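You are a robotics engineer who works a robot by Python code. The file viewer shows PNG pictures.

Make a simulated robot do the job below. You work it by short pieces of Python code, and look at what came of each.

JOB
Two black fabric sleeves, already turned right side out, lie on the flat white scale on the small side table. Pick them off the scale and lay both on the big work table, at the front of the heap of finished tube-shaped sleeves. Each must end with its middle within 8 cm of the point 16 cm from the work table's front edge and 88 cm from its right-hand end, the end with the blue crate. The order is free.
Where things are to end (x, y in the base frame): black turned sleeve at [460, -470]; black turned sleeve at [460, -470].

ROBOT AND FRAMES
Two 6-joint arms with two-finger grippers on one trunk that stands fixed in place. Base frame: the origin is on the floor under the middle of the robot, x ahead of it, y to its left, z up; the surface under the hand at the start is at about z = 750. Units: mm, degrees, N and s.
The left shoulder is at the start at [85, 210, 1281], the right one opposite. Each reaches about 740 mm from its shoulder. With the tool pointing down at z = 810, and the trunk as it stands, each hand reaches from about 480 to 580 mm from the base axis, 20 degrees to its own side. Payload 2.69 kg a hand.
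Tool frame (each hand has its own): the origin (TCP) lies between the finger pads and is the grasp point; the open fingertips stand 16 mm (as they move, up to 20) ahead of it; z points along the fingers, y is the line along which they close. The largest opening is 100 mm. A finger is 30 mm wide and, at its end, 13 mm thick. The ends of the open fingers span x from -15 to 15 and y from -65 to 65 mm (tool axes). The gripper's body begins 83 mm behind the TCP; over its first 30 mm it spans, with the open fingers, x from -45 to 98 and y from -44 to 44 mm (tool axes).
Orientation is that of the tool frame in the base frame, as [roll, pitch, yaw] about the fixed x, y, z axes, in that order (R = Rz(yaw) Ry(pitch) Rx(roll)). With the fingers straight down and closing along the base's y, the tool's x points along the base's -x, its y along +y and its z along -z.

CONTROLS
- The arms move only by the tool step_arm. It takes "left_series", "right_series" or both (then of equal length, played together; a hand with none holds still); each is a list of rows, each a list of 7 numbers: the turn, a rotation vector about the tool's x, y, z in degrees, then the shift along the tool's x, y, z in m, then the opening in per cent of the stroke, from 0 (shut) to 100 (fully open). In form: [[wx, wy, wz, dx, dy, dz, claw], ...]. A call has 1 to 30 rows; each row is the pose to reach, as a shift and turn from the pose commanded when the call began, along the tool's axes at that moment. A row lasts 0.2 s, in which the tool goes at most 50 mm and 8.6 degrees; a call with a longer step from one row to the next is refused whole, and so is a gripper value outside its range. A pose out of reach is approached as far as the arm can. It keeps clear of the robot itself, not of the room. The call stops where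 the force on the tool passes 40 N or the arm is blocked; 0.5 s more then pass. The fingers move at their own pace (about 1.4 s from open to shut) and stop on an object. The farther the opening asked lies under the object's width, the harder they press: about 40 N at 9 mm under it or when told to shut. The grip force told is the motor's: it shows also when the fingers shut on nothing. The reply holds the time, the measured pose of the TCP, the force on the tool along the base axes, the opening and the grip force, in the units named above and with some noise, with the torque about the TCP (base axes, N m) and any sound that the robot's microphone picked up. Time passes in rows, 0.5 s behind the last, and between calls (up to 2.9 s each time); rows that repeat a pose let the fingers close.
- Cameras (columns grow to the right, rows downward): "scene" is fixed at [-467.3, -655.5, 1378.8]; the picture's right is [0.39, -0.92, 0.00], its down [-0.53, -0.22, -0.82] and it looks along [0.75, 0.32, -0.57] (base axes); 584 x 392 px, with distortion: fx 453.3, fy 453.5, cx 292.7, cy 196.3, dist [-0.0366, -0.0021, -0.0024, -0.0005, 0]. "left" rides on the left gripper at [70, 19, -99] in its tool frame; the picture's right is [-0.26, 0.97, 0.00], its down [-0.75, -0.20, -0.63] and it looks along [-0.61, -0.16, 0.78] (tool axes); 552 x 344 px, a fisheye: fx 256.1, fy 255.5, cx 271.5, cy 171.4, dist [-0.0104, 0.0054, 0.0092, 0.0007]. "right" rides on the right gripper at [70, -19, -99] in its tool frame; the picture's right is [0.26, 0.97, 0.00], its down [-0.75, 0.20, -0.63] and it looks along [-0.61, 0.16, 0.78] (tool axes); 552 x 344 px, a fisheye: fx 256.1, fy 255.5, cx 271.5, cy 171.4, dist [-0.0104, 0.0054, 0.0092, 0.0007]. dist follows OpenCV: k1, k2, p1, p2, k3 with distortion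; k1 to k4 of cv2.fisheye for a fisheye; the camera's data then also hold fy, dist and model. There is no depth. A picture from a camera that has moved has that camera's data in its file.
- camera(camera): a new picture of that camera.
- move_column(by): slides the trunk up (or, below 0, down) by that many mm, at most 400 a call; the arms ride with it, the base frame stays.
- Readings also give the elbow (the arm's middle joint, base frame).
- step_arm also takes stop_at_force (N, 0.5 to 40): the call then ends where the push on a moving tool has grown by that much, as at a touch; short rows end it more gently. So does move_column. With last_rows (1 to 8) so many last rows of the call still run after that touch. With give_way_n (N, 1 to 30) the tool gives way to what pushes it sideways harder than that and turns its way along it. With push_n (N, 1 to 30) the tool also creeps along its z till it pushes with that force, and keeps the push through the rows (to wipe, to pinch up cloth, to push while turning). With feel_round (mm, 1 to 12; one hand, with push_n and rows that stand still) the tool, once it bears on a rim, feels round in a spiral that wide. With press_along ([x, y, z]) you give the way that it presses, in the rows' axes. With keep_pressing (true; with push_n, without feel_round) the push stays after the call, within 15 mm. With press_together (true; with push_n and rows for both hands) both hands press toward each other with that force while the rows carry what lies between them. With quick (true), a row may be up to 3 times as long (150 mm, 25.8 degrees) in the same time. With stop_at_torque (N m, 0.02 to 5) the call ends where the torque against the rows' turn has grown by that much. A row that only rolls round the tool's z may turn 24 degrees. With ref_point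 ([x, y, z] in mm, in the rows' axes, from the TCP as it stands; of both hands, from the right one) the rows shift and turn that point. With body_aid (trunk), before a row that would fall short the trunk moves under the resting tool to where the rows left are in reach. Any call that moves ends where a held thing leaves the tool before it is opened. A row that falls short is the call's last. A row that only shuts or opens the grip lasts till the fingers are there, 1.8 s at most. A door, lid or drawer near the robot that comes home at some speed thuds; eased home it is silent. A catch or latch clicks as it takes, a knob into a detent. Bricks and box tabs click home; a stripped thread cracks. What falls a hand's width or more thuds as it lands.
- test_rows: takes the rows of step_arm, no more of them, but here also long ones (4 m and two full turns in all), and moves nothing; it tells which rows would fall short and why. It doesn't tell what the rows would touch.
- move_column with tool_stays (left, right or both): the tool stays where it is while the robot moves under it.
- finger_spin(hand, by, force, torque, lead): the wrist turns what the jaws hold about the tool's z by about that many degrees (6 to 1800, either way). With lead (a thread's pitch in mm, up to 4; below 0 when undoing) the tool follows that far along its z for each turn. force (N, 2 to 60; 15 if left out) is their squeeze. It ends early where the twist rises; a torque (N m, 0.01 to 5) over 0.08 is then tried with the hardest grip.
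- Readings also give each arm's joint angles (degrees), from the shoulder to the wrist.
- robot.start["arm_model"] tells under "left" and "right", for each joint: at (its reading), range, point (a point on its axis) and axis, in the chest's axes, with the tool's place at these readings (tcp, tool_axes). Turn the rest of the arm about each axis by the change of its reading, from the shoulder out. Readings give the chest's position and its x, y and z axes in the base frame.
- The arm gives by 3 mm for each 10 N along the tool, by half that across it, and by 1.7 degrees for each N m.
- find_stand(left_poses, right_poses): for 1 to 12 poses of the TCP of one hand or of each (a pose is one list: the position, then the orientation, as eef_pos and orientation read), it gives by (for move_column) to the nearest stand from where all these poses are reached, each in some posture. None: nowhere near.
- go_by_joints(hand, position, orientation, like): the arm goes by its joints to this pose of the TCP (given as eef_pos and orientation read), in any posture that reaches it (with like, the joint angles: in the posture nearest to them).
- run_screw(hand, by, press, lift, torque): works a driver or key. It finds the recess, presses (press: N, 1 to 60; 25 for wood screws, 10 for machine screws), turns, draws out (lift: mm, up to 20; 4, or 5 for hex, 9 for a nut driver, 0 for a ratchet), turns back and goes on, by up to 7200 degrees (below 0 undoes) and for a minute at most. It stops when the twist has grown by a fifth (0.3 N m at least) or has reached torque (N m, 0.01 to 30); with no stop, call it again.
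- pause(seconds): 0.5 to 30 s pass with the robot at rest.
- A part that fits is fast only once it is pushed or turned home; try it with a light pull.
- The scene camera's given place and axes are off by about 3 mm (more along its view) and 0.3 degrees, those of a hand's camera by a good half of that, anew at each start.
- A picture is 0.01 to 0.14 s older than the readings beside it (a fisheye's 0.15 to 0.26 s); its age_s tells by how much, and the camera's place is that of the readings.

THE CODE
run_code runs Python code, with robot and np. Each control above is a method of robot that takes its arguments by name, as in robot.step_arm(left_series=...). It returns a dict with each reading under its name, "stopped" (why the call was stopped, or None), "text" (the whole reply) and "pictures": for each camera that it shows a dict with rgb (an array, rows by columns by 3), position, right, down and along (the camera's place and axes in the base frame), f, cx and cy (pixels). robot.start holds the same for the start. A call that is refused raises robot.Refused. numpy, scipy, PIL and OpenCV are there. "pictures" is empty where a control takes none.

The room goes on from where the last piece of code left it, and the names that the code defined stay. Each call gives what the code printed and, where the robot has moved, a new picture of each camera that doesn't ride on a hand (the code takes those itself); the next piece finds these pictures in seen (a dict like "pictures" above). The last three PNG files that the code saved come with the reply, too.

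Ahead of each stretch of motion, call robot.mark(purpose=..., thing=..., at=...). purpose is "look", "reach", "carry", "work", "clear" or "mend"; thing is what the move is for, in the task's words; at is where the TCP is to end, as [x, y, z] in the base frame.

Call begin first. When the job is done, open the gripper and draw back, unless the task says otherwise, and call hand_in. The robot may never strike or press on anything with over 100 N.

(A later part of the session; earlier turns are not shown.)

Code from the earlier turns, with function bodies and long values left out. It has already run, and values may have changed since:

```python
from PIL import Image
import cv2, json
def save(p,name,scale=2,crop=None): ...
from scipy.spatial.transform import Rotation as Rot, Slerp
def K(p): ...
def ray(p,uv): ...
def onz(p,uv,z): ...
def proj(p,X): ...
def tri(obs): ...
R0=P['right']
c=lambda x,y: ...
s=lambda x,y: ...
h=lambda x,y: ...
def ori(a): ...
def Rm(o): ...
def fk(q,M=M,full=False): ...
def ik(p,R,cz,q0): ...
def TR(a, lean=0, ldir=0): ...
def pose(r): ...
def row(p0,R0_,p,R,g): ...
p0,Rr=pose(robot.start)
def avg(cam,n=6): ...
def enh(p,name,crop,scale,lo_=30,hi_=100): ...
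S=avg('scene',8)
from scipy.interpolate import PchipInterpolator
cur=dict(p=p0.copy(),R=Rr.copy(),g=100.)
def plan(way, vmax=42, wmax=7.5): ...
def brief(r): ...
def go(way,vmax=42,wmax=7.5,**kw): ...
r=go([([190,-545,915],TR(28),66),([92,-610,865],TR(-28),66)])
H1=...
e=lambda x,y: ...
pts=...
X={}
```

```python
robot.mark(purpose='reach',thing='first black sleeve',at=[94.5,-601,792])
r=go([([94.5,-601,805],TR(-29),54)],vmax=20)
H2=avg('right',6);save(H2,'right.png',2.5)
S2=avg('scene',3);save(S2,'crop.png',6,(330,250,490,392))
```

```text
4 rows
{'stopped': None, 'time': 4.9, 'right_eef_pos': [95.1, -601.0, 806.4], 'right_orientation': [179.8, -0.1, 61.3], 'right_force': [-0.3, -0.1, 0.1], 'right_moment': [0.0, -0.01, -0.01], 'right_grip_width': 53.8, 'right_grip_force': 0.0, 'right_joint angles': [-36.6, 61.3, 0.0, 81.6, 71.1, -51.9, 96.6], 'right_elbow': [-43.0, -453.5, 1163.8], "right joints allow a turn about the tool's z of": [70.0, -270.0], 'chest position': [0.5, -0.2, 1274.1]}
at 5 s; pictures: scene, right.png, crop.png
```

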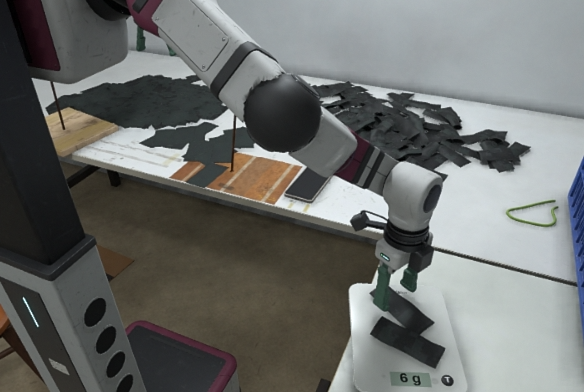

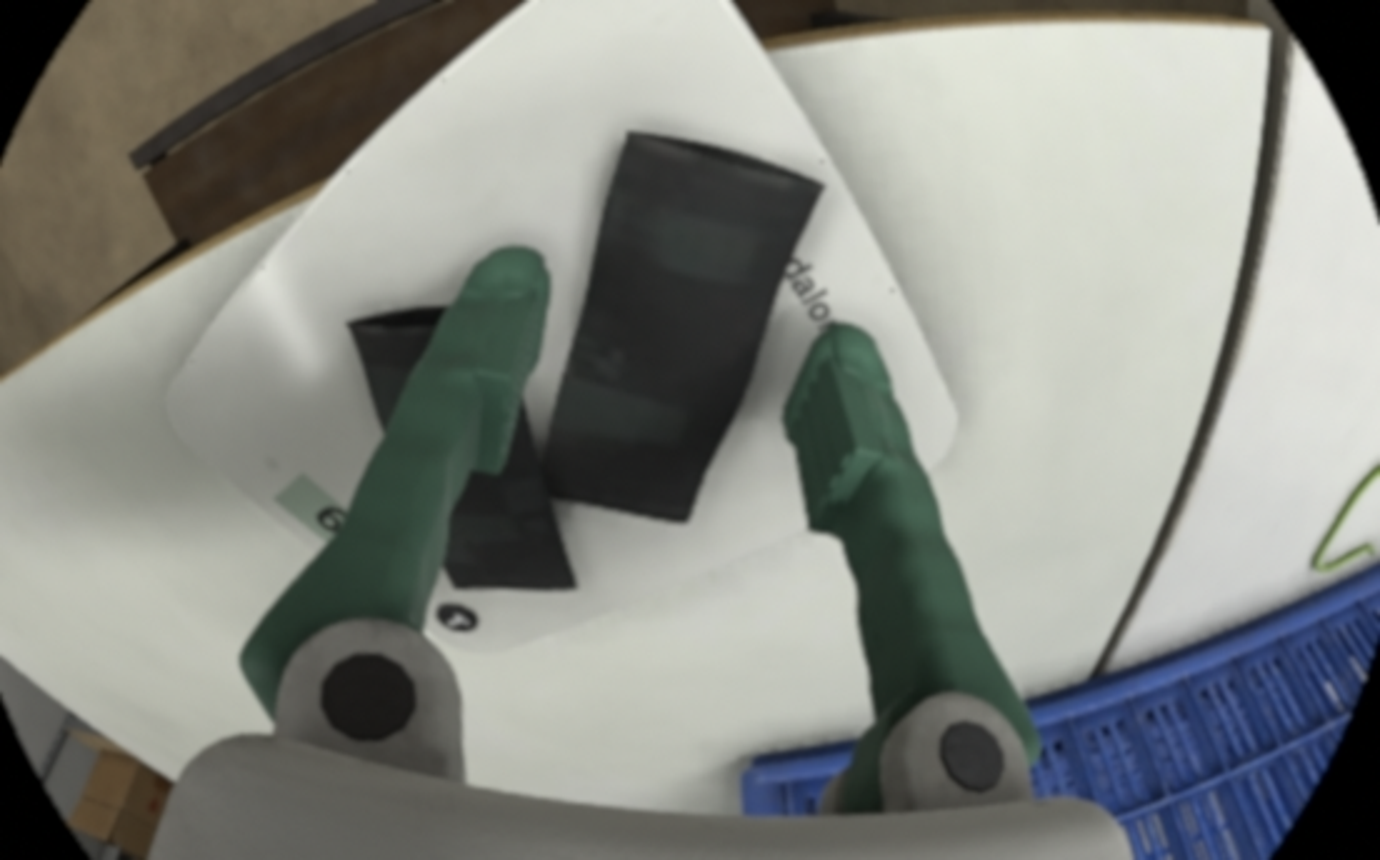

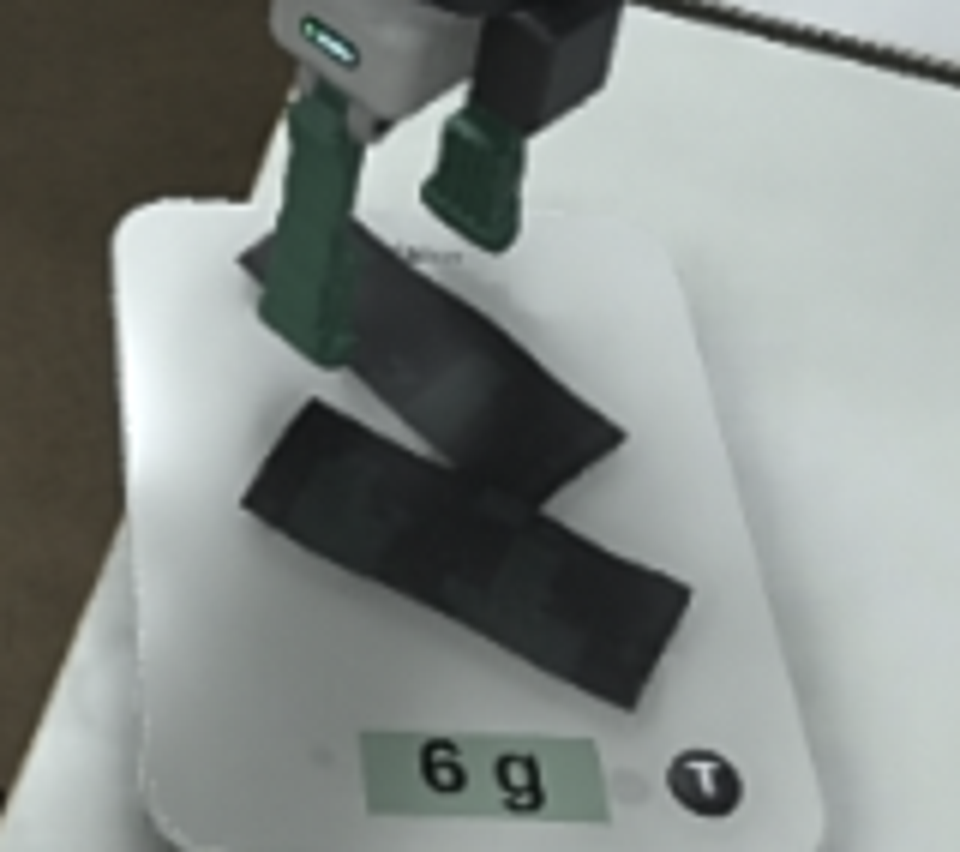

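```python
for k,a,b in [('A1',(645,59),(627,130)),('A2',(785,101),(825,185)),('A3',(680,387),(689,523)),('B1',(415,203),(346,323)),('B3',(583,456),(578,588)),('T',(474,492),(457,617)),('o',(787,202),(819,310))]:
    print(k,tri([(H1,s(*a)),(H2,s(*b))]))
im=cv2.resize(H2['rgb'],None,fx=2.5,fy=2.5,interpolation=cv2.INTER_CUBIC)
Rg=TR(-29)
for sg in (-1,1):
    Q=np.array([np.array([94.5,-601,772])+Rg@[a,sg*b,0] for a,b in [(-15,27),(15,27),(15,40),(-15,40)]])
    cv2.polylines(im,[((proj(H2,Q)+.5)*2.5).astype(np.int32)],True,(255,0,0),2)
Image.fromarray(im).save('o.png')
```

```text
A1 (array([  93.8, -557. ,  765.8]), [np.float64(0.09446991370743756), np.float64(0.09446991370738882)])
A2 (array([ 132.4, -577.7,  770. ]), [np.float64(0.5353655490398785), np.float64(0.5353655490400201)])
A3 (array([  78.2, -676.7,  766.8]), [np.float64(0.9024925729337667), np.float64(0.902492572933782)])
B1 (array([   8.1, -581.1,  768. ]), [np.float64(0.4732520638968498), np.float64(0.4732520638969388)])
B3 (array([  30.5, -703.3,  765.2]), [np.float64(1.0016341693009232), np.float64(1.0016341693010145)])
T (array([ -26.7, -713.5,  765. ]), [np.float64(0.8494467386262887), np.float64(0.8494467386262935)])
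o (array([ 128.2, -614.4,  760.3]), [np.float64(0.15899046379492154), np.float64(0.15899046379498977)])
at 5 s; pictures: o.png
```

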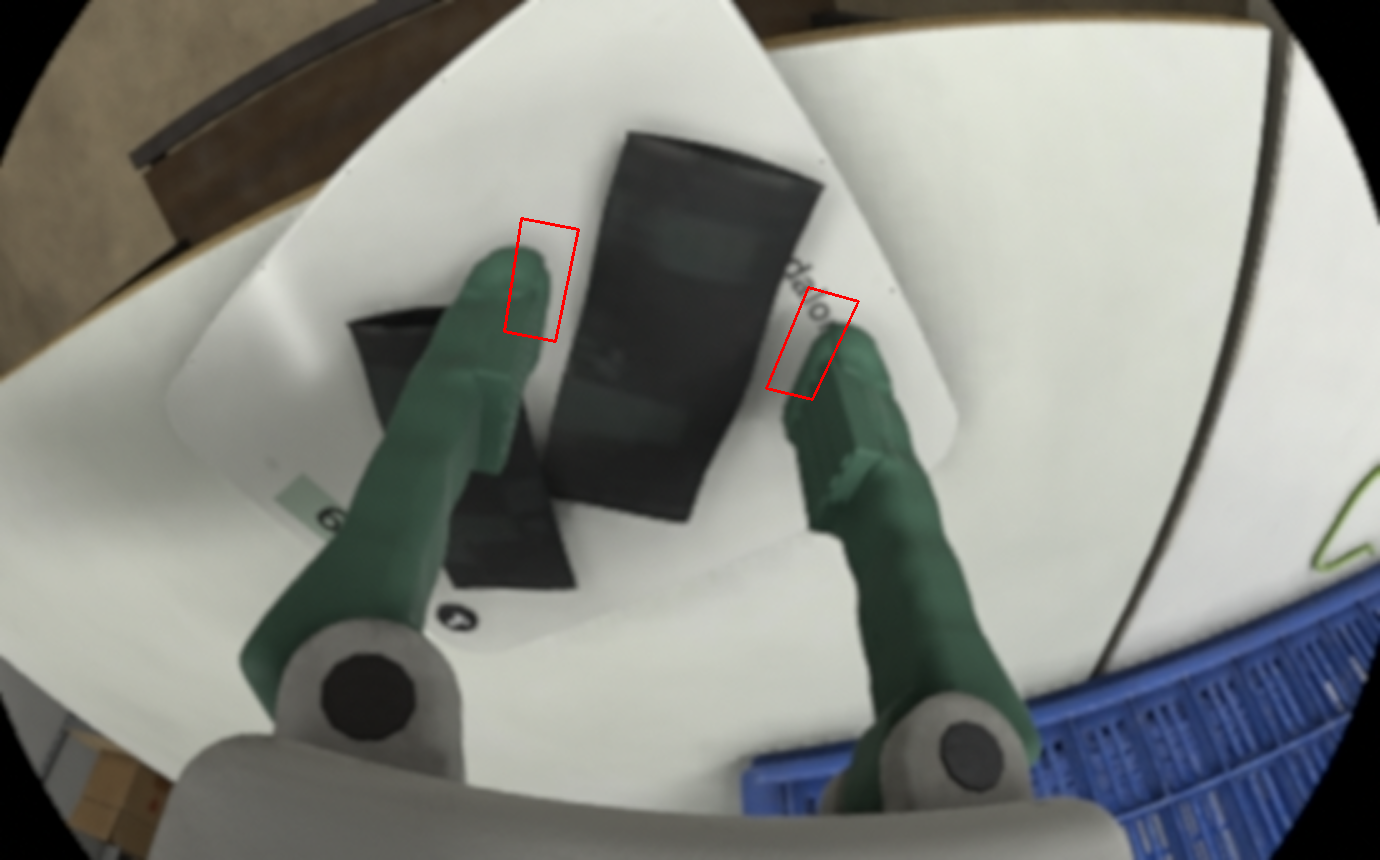

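```python
def touch(ds,f=2):
    rows=[row(cur['p'],cur['R'],cur['p']-[0,0,d],cur['R'],cur['g']) for d in ds]
    r=robot.step_arm(right_series=rows,stop_at_force=f)
    cur['p']=cur['p']-[0,0,ds[-1]]
    if r['stopped']: cur['p'][2]=pose(r)[0][2]
    print(r['text']);return r
r=touch([4,8,11]+list(np.arange(12.5,32,1.5)))
H3=avg('right',3);save(H3,'right.png',2.5)
S2=avg('scene',3);save(S2,'crop.png',6,(330,250,490,392))
```

```text
time: 7.3
left_eef_pos: [561.9, 211.9, 989.6]
left_orientation: [-180.0, 0.0, -179.9]
left_force: [0.2, 0.4, -0.4]
left_moment: [-0.01, 0.03, 0.03]
left_grip_width: 100.0
left_grip_force: 0.1
left_joint angles: [53.0, 6.6, 0.0, 63.4, 11.6, -114.0, 13.3]
left_elbow: [327.1, 202.8, 1125.1]
right_eef_pos: [94.0, -600.3, 788.0]
right_orientation: [179.8, -0.1, 61.3]
right_force: [0.3, 0.7, 0.0]
right_moment: [0.04, 0.0, -0.04]
right_grip_width: 53.8
right_grip_force: 0.0
right_joint angles: [-32.9, 57.7, 0.0, 76.9, 68.9, -52.9, 93.5]
right_elbow: [-35.1, -448.1, 1140.8]
right joints allow a turn about the tool's z of: [70.0, -260.0]
trunk travel left (down, up): [-832.0, 108.0]
chest position: [0.4, 0.0, 1274.1]
chest axes: [[1.0, 0.0, -0.0001], [0.0, 1.0, 0.0], [0.0001, 0.0, 1.0]]
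stopped in row 10 (right hand): the force on the tool changed by as much as was asked; the commanded pose now lies on the row's line, as far along as the tool got
at 7 s; pictures: scene, right.png, crop.png
```

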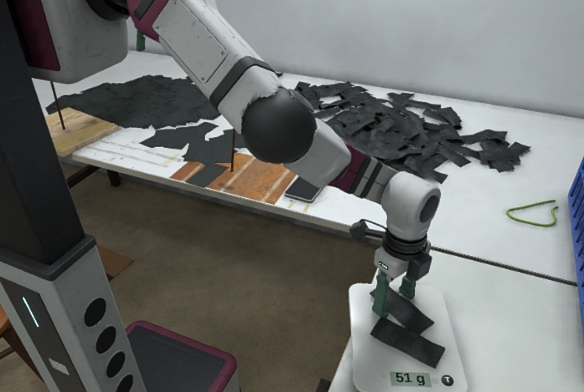

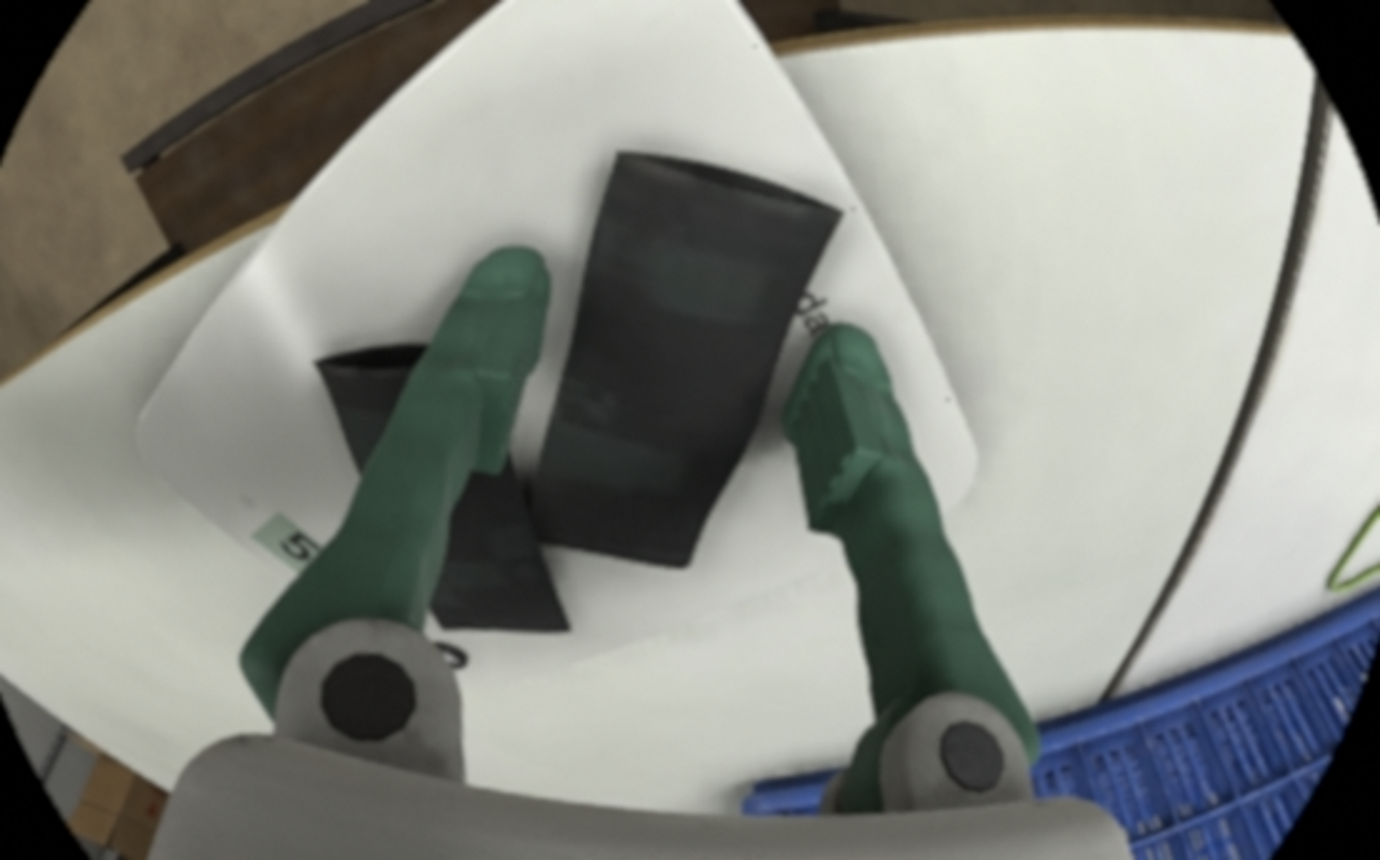

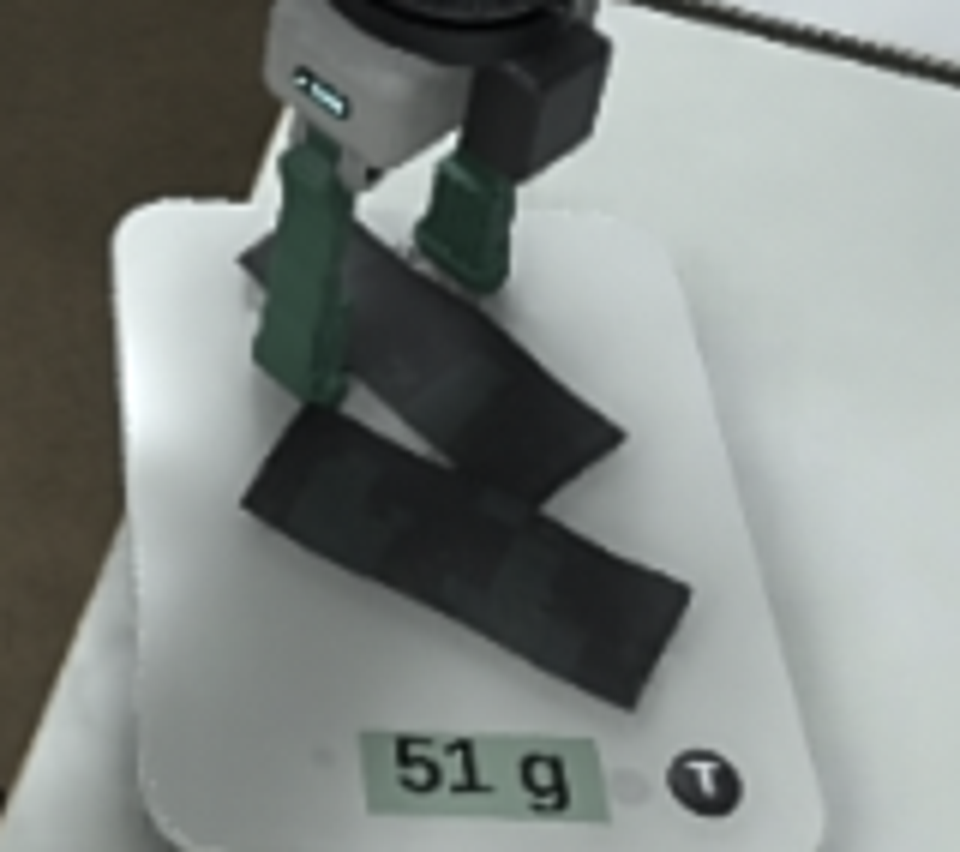

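```python
def grip(g,dz=0,n=5):
    rows=[row(cur['p'],cur['R'],cur['p']+[0,0,dz],cur['R'],g)]*n
    r=robot.step_arm(right_series=rows);cur['p']=cur['p']+[0,0,dz];cur['g']=g;brief(r);return r
r=grip(0,0.6,4)
H3=avg('right',3);save(H3,'right.png',2.5)
S2=avg('scene',3);save(S2,'crop.png',6,(330,250,490,392))
```

```text
{'stopped': None, 'time': 9.4, 'right_eef_pos': [94.8, -600.2, 789.3], 'right_orientation': [179.8, 0.0, 61.2], 'right_force': [0.1, 0.3, 2.1], 'right_mean force': [-0.15, -0.01, 1.47], 'right_moment': [-0.02, -0.01, 0.01], 'right_grip_width': 2.0, 'right_grip_force': 24.7, 'right_joint angles': [-33.1, 57.9, 0.0, 77.3, 68.8, -52.9, 93.9], 'right_elbow': [-37.2, -448.9, 1141.4], "right joints allow a turn about the tool's z of": [70.0, -260.0], 'chest position': [0.4, 0.2, 1274.1]}
at 10 s; pictures: scene, right.png, crop.png
```

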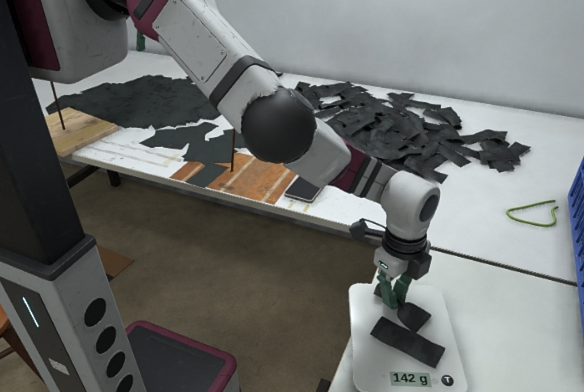

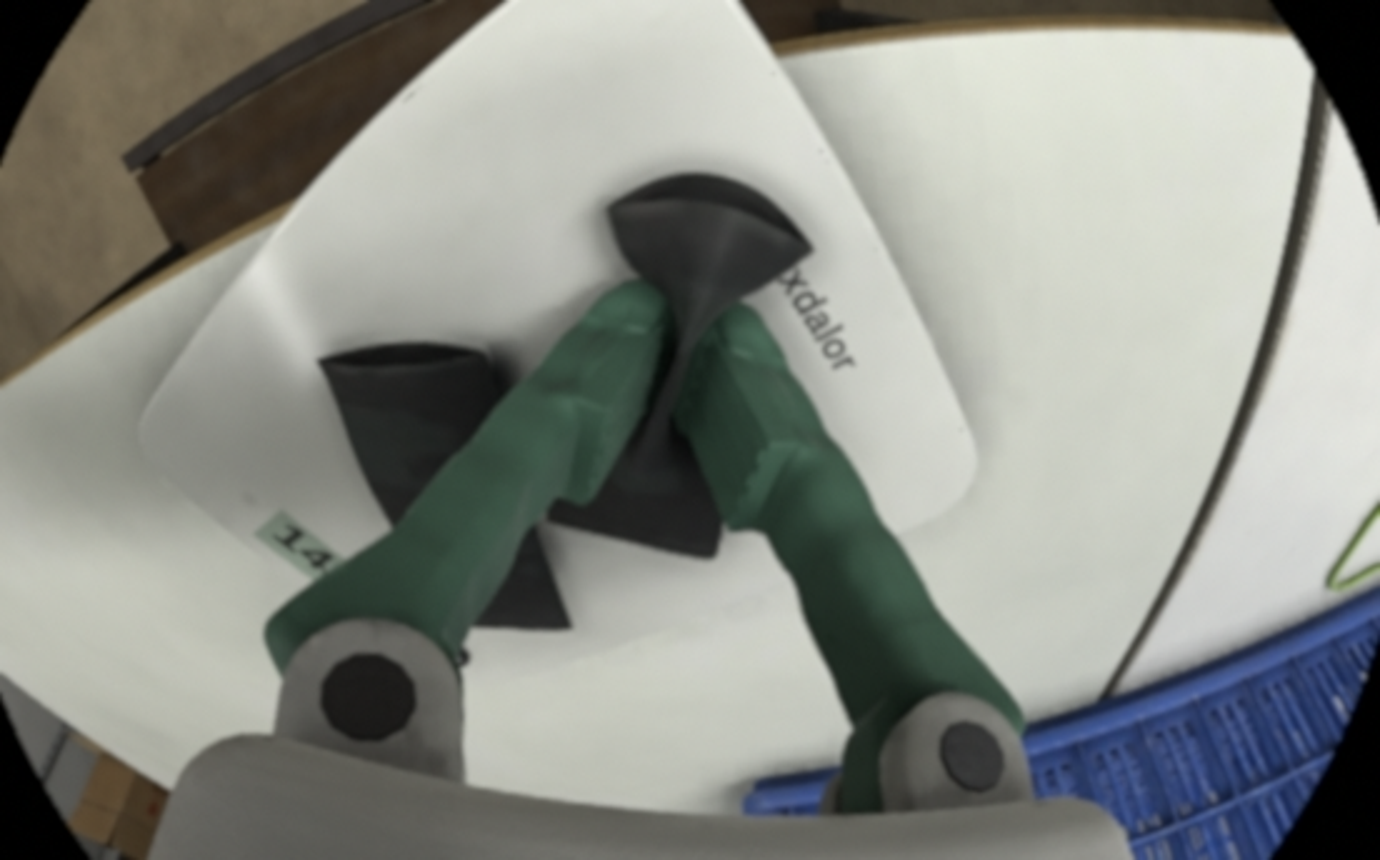

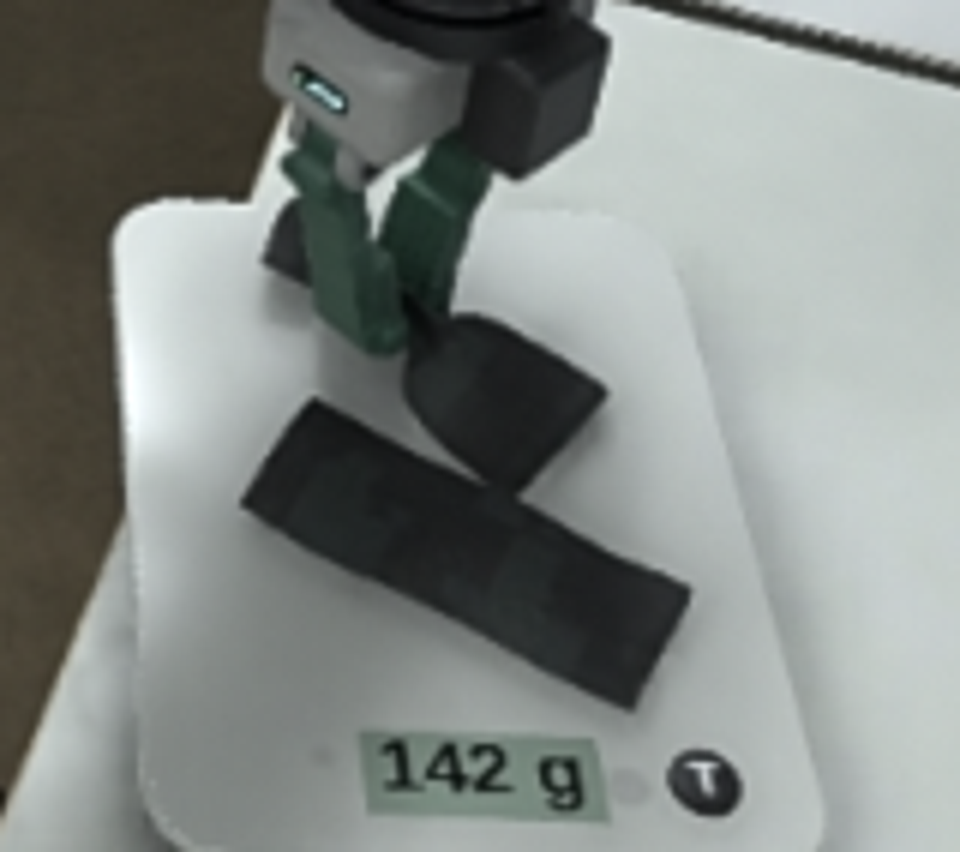

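```python
def top(p,name,z=750,cx=460,cy=-470,half=180,k=2.5,polys=()):
    n=int(2*half*k);v,u=np.mgrid[0:n,0:n]
    W=np.stack([cx+half-v/k,cy+half-u/k,np.full(u.shape,z)],-1).reshape(-1,3)
    m=proj(p,W).reshape(n,n,2).astype(np.float32)
    im=cv2.remap(p['rgb'],m[...,0],m[...,1],cv2.INTER_CUBIC)
    px=lambda x,y:(int((cy+half-y)*k),int((cx+half-x)*k))
    cv2.circle(im,px(460,-470),int(80*k),(255,0,0),1);cv2.circle(im,px(460,-470),3,(255,0,0),-1)
    for x in range(int(cx-half)//50*50,int(cx+half),50): cv2.putText(im,str(x),(0,px(x,0)[1]),0,.5,(0,0,255))
    for y in range(int(cy-half)//50*50,int(cy+half),50): cv2.putText(im,'|'+str(y),(px(0,y)[0],n-5),0,.5,(0,0,255))
    Image.fromarray(im).save(name)
top(R0,'t1.png');top(S,'t2.png')
for nm,p,R in [(f'{a},{l},{ld},{p}',p,TR(a,l,ld)) for a,l,ld,p in [(0,10,-35,[480,-462,774]),(0,0,0,[425,-470,774]),(0,8,-35,[425,-470,774]),(60,12,-30,[450,-430,774]),(60,12,-30,[435,-500,774]),(90,12,0,[445,-440,774]),(90,12,0,[455,-505,774])]]:
    print(nm,*ik(np.array(p,float),R,1274,[10,50,0,70,50,-80,36]))
```

```text
0,10,-35,[480, -462, 774] [ 35.4  26.    0.   28.   22.6 -58.3  75.5] 4.113943318157846e-13
0,0,0,[425, -470, 774] [ 28.   29.9   0.   40.   29.7 -73.   73.8] 3.7425948327745645e-13
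0,8,-35,[425, -470, 774] [ 18.5  28.8   0.   56.4  25.3 -70.9  80.4] 3.287708558631897e-12
60,12,-30,[450, -430, 774] [ 18.3  23.1   0.   60.9  17.9 -69.7  25.4] 2.571217959499153e-13
60,12,-30,[435, -500, 774] [ 20.9  31.2   0.   48.8  28.  -63.   16.2] 2.2483487003151216e-13
90,12,0,[445, -440, 774] [ 17.5  27.4   0.   60.3  29.2 -68.4  -8.9] 1.7439693614386616e-12
90,12,0,[455, -505, 774] [ 35.9  33.5   0.   19.9  40.3 -53.8 -30.4] 1.5992015995865825
at 10 s; pictures: t1.png, t2.png
```

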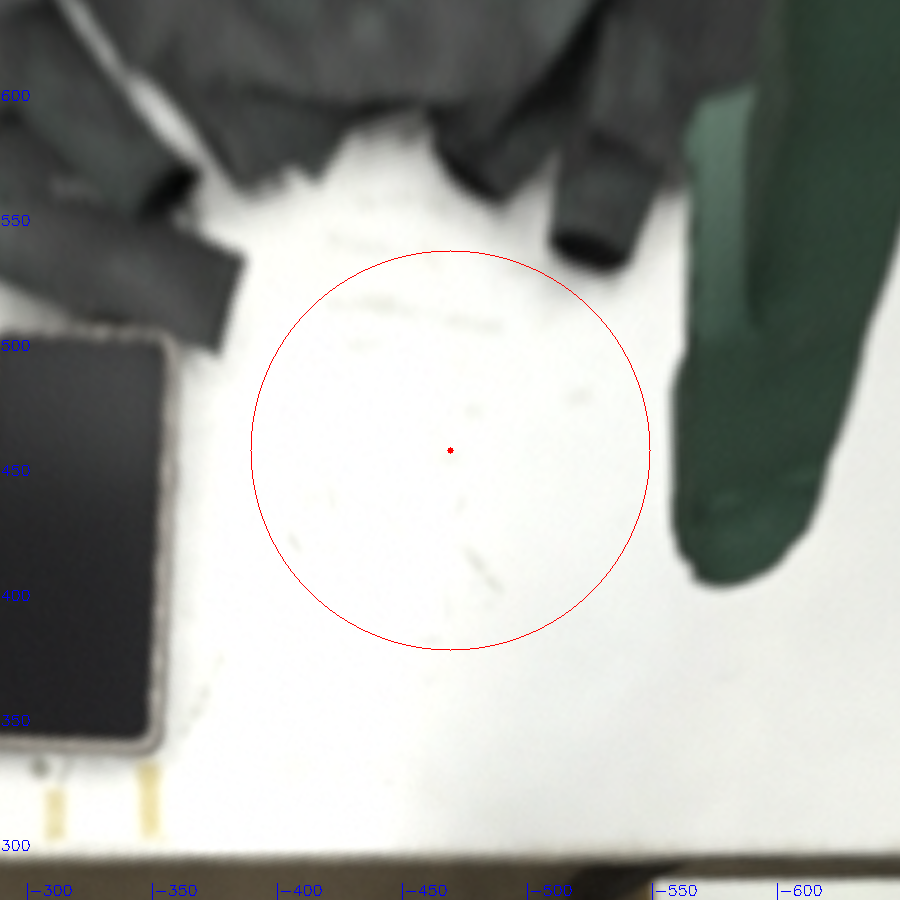

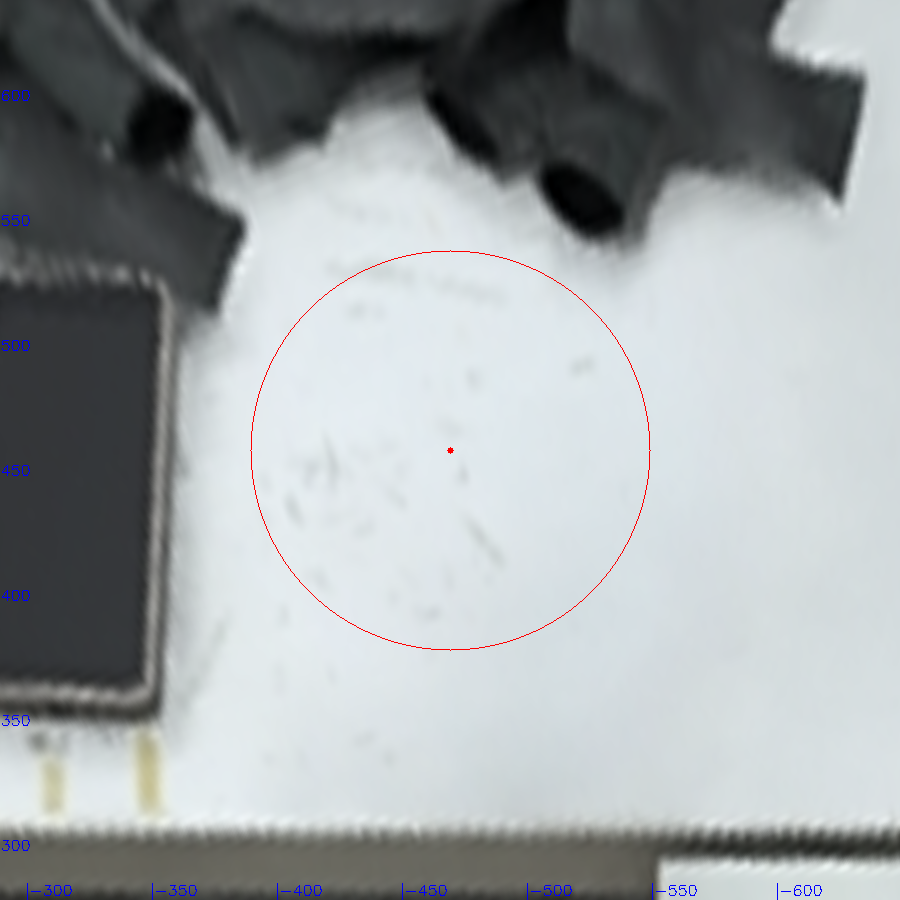

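```python
robot.mark(purpose='carry',thing='first black sleeve',at=[467,-432,774])
RT=TR(45,10,-45)
r=go([([112,-596,848],TR(-26),0),([280,-520,868],TR(10,5,-45),0),([448,-436,838],TR(43,10,-45),0),([467,-432,783],RT,0)])
H4=avg('right',3);save(H4,'right.png',2.5)
```

```text
15 rows
{'stopped': None, 'time': 13.7, 'right_eef_pos': [466.7, -431.5, 782.8], 'right_orientation': [-180.0, 10.1, 135.2], 'right_force': [0.6, -0.4, 0.2], 'right_moment': [-0.03, 0.02, -0.02], 'right_grip_width': 2.0, 'right_grip_force': 25.5, 'right_joint angles': [24.7, 22.7, 0.0, 53.0, 16.0, -71.6, 39.6], 'right_elbow': [224.1, -310.4, 1045.3], "right joints allow a turn about the tool's z of": [130.0, -210.0], 'chest position': [-0.0, 0.0, 1274.1]}
at 15 s; pictures: scene, right.png
```

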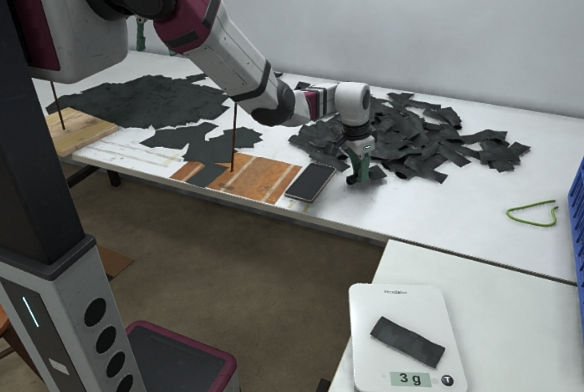

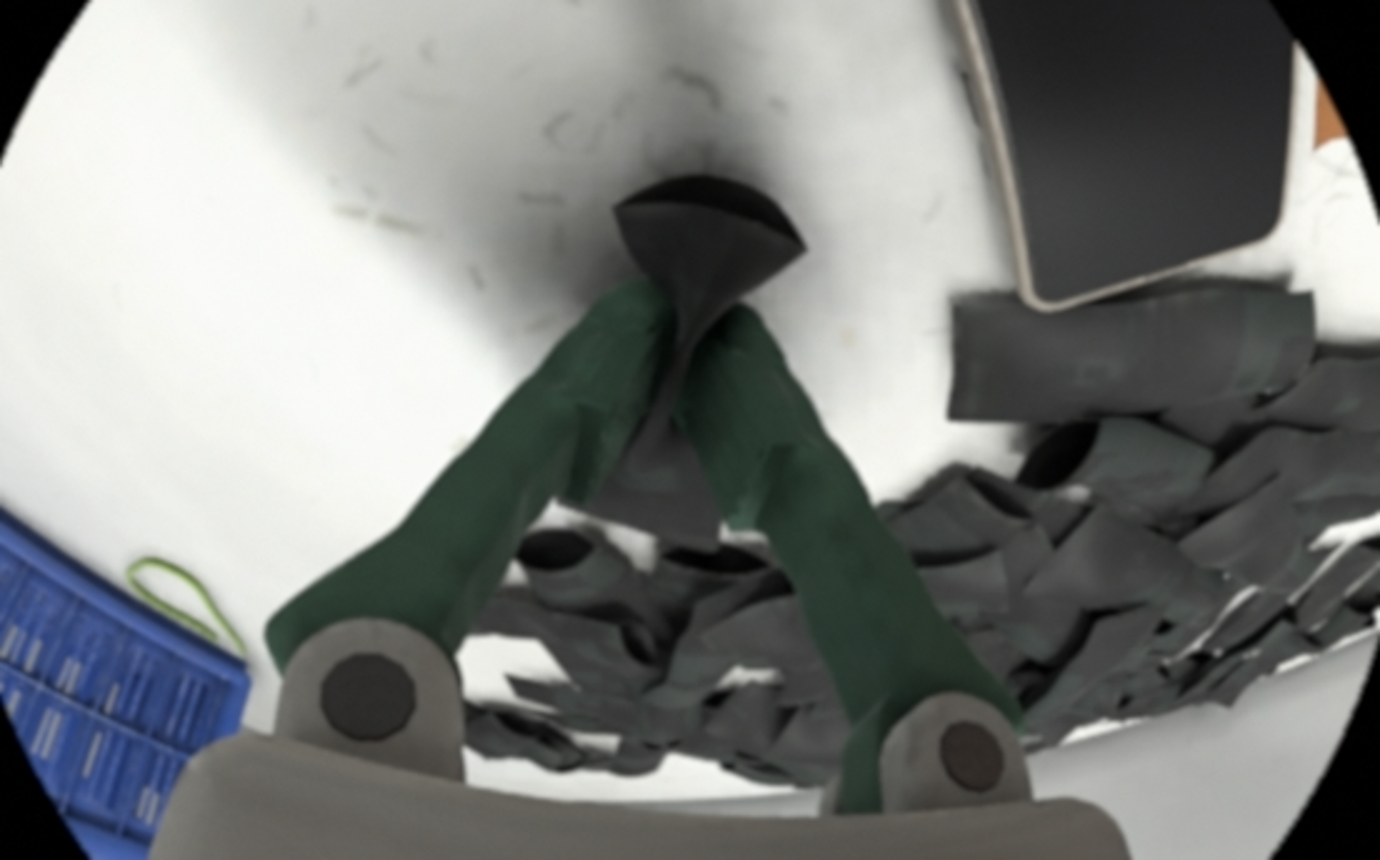

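```python
r=touch([3,5.5,7,8.5])
robot.mark(purpose='clear',thing='first black sleeve',at=[452,-430,830])
r=grip(56,0,1)
H5=avg('right',3);save(H5,'right.png',2.5)
S3=avg('scene',6);save(S3,'crop.png',6,(330,250,490,392))
for k,l in dict(B1=[(H1,(415,203)),(H2,(346,323)),(H3,(318,360))],B2=[(H1,(544,195)),(H3,(489,352))],B3=[(H1,(583,456)),(H2,(578,588)),(H3,(572,629))]).items():
    print(k,[onz(p,s(*q),772) for p,q in l])
print([onz(S3,q,772) for q in (e(104,588),e(223,415),e(849,737),e(750,932))])
```

```text
time: 15.8
left_eef_pos: [562.0, 211.8, 989.6]
left_orientation: [-180.0, 0.0, -179.9]
left_force: [1.0, -0.1, 0.0]
left_moment: [0.03, -0.02, -0.01]
left_grip_width: 100.0
left_grip_force: 0.1
left_joint angles: [53.0, 6.6, 0.0, 63.5, 11.6, -114.0, 13.3]
left_elbow: [327.1, 202.8, 1125.1]
right_eef_pos: [468.1, -431.7, 774.4]
right_orientation: [-179.9, 10.0, 135.2]
right_force: [0.4, -0.5, -0.6]
right_moment: [-0.01, 0.03, 0.0]
right_grip_width: 2.0
right_grip_force: 24.8
right_joint angles: [25.8, 22.4, 0.0, 49.3, 15.9, -69.1, 39.0]
right_elbow: [227.4, -309.4, 1050.0]
right joints allow a turn about the tool's z of: [130.0, -210.0]
trunk travel left (down, up): [-832.0, 108.0]
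chest position: [0.6, 0.0, 1274.1]
chest axes: [[1.0, 0.0, -0.0003], [0.0, 1.0, 0.0001], [0.0003, -0.0001, 1.0]]
{'stopped': None, 'time': 17.2, 'right_eef_pos': [466.2, -430.7, 774.1], 'right_orientation': [-179.9, 10.0, 135.2], 'right_force': [-0.4, -0.1, -0.1], 'right_mean force': [-0.01, 0.0, -0.08], 'right_moment': [-0.02, -0.01, 0.03], 'right_grip_width': 55.5, 'right_grip_force': 0.0, 'right_joint angles': [25.8, 22.3, 0.0, 49.3, 15.9, -69.0, 39.1], 'right_elbow': [226.3, -310.9, 1047.4], "right joints allow a turn about the tool's z of": [130.0, -210.0], 'chest position': [0.5, 0.0, 1274.1]}
B1 [array([   9.9, -579.9,  772. ]), array([  11.4, -580. ,  772. ]), array([  10.6, -581.8,  772. ])]
B2 [array([  52.9, -590.4,  772. ]), array([  54.5, -592.2,  772. ])]
B3 [array([  32.2, -697.4,  772. ]), array([  35.3, -695.1,  772. ]), array([  34.5, -698.9,  772. ])]
[array([  20.7, -584.9,  772. ]), array([  63.7, -594. ,  772. ]), array([  37.9, -702.4,  772. ]), array([  -4.2, -693.5,  772. ])]
at 17 s; pictures: scene, right.png, crop.png
```

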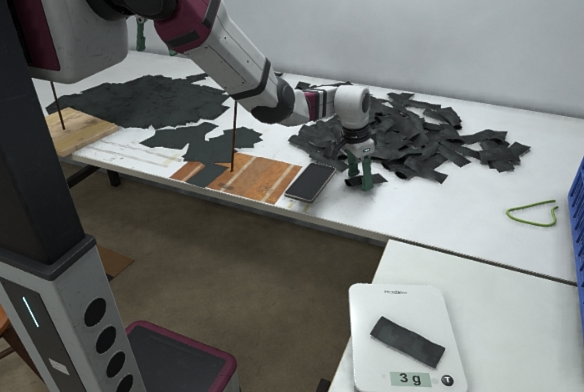

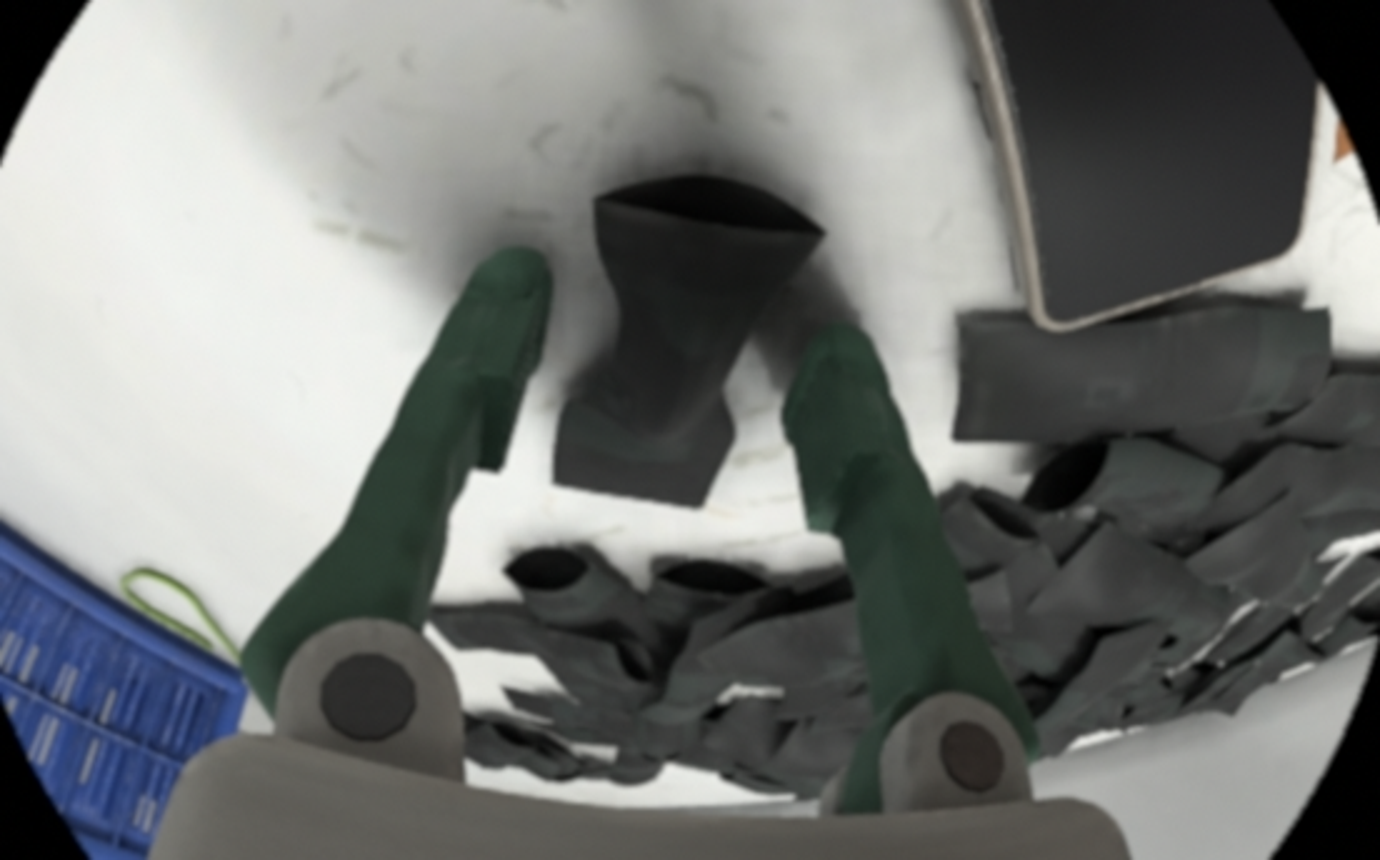

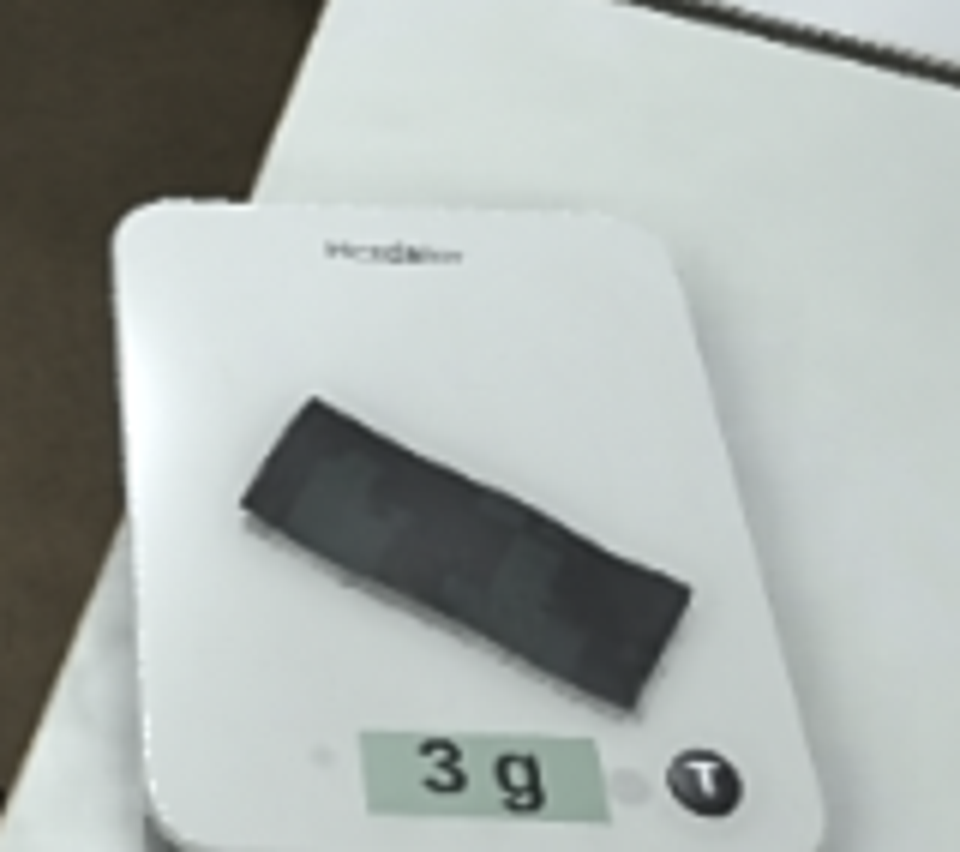

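```python
robot.mark(purpose='reach',thing='second black sleeve',at=[23,-636,789])
r=go([([452,-430,830],TR(45,10,-45),56),([250,-535,858],TR(16,5,-45),56),([42,-627,838],TR(-10),56),([23,-636,799],TR(-11.5),56)])
if r:
    H6=avg('right',3);save(H6,'right.png',2.5)
```

```text
17 rows
{'stopped': None, 'time': 21.1, 'right_eef_pos': [23.7, -638.2, 799.2], 'right_orientation': [179.9, -0.1, 78.5], 'right_force': [0.3, -0.3, -0.1], 'right_moment': [-0.02, -0.02, -0.02], 'right_grip_width': 55.5, 'right_grip_force': 0.0, 'right_joint angles': [-37.1, 61.2, 0.0, 64.9, 85.2, -48.1, 57.5], 'right_elbow': [-45.8, -456.1, 1163.2], "right joints allow a turn about the tool's z of": [110.0, -230.0], 'chest position': [0.6, -0.2, 1274.1]}
at 21 s; pictures: scene, right.png
```

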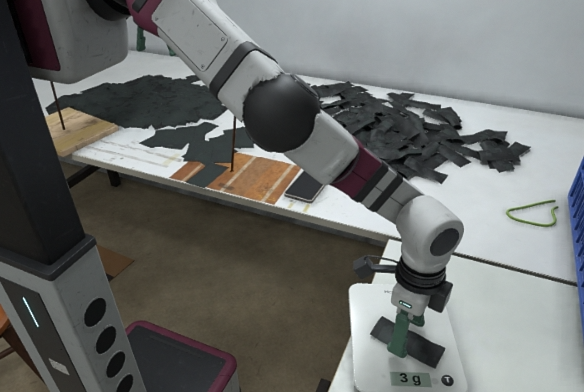

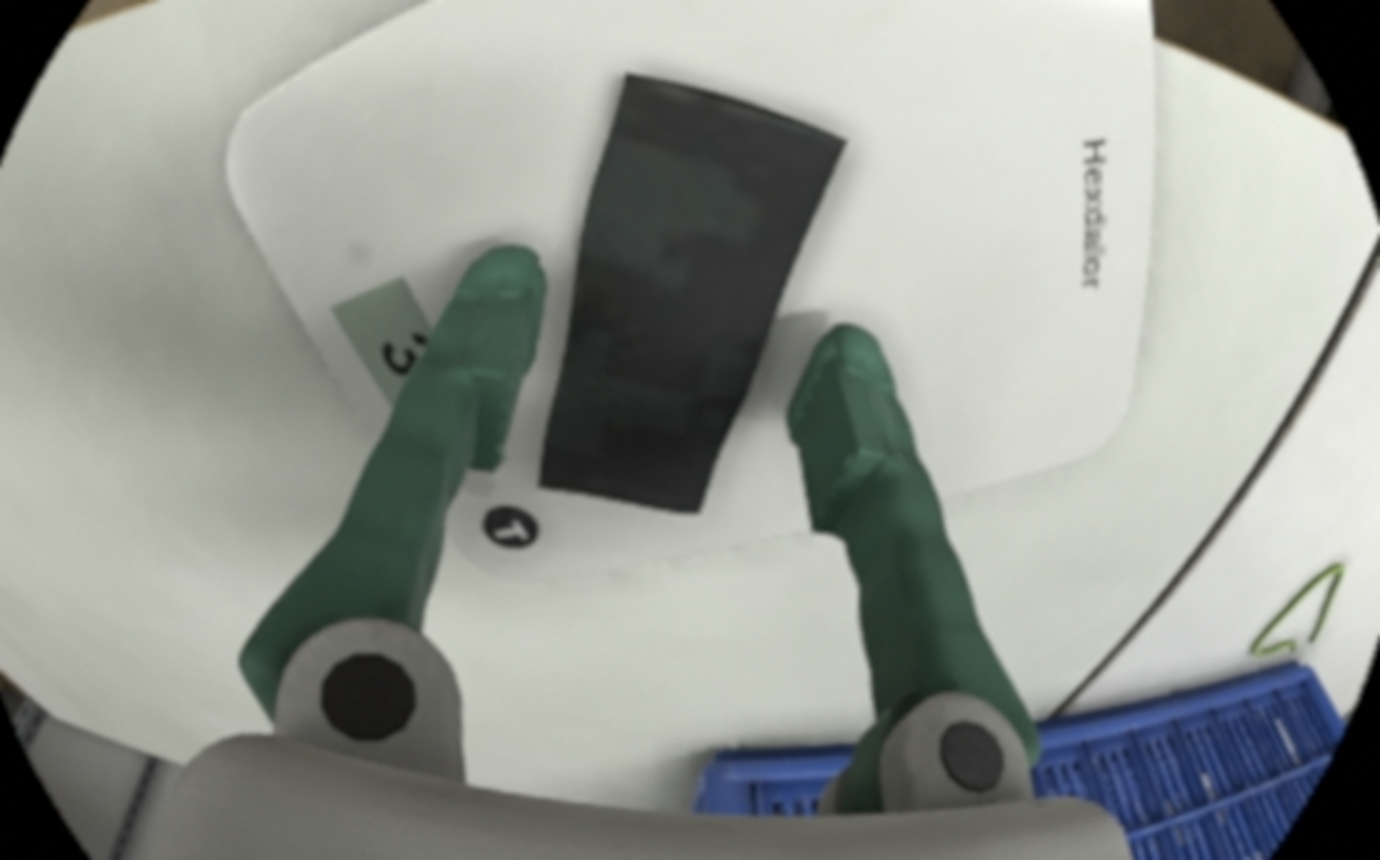

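```python
r=touch([4,7,8.5,10,11.5,12.5])
r=grip(0,0.6,2)
H7=avg('right',3);save(H7,'right.png',2.5)
```

```text
time: 22.9
left_eef_pos: [561.9, 211.9, 989.6]
left_orientation: [-180.0, 0.0, -179.9]
left_force: [-0.7, -0.1, -1.1]
left_moment: [0.0, -0.04, -0.01]
left_grip_width: 100.0
left_grip_force: 0.1
left_joint angles: [53.0, 6.6, 0.0, 63.4, 11.6, -114.0, 13.3]
left_elbow: [327.1, 202.8, 1125.1]
right_eef_pos: [22.5, -636.1, 787.7]
right_orientation: [179.9, 0.0, 78.5]
right_force: [0.2, -0.4, 0.1]
right_moment: [0.05, 0.03, -0.01]
right_grip_width: 55.5
right_grip_force: 0.0
right_joint angles: [-34.4, 59.2, 0.0, 61.4, 83.7, -48.7, 55.6]
right_elbow: [-37.2, -452.1, 1151.8]
right joints allow a turn about the tool's z of: [110.0, -220.0]
trunk travel left (down, up): [-832.0, 108.0]
chest position: [0.4, 0.1, 1274.1]
chest axes: [[1.0, 0.0, -0.0001], [0.0, 1.0, 0.0], [0.0001, 0.0, 1.0]]
stopped in row 6 (right hand): the force on the tool changed by as much as was asked; the commanded pose now lies on the row's line, as far along as the tool got
{'stopped': None, 'time': 28.2, 'right_eef_pos': [23.6, -637.2, 788.6], 'right_orientation': [-180.0, 0.0, 78.4], 'right_force': [0.3, 1.0, 0.5], 'right_moment': [-0.04, 0.02, -0.01], 'right_grip_width': 2.3, 'right_grip_force': 17.9, 'right_joint angles': [-34.7, 59.3, 0.0, 61.9, 83.6, -48.7, 56.1], 'right_elbow': [-38.8, -453.5, 1151.5], "right joints allow a turn about the tool's z of": [110.0, -220.0], 'chest position': [0.4, 0.1, 1274.1]}
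at 28 s; pictures: scene, right.png
```

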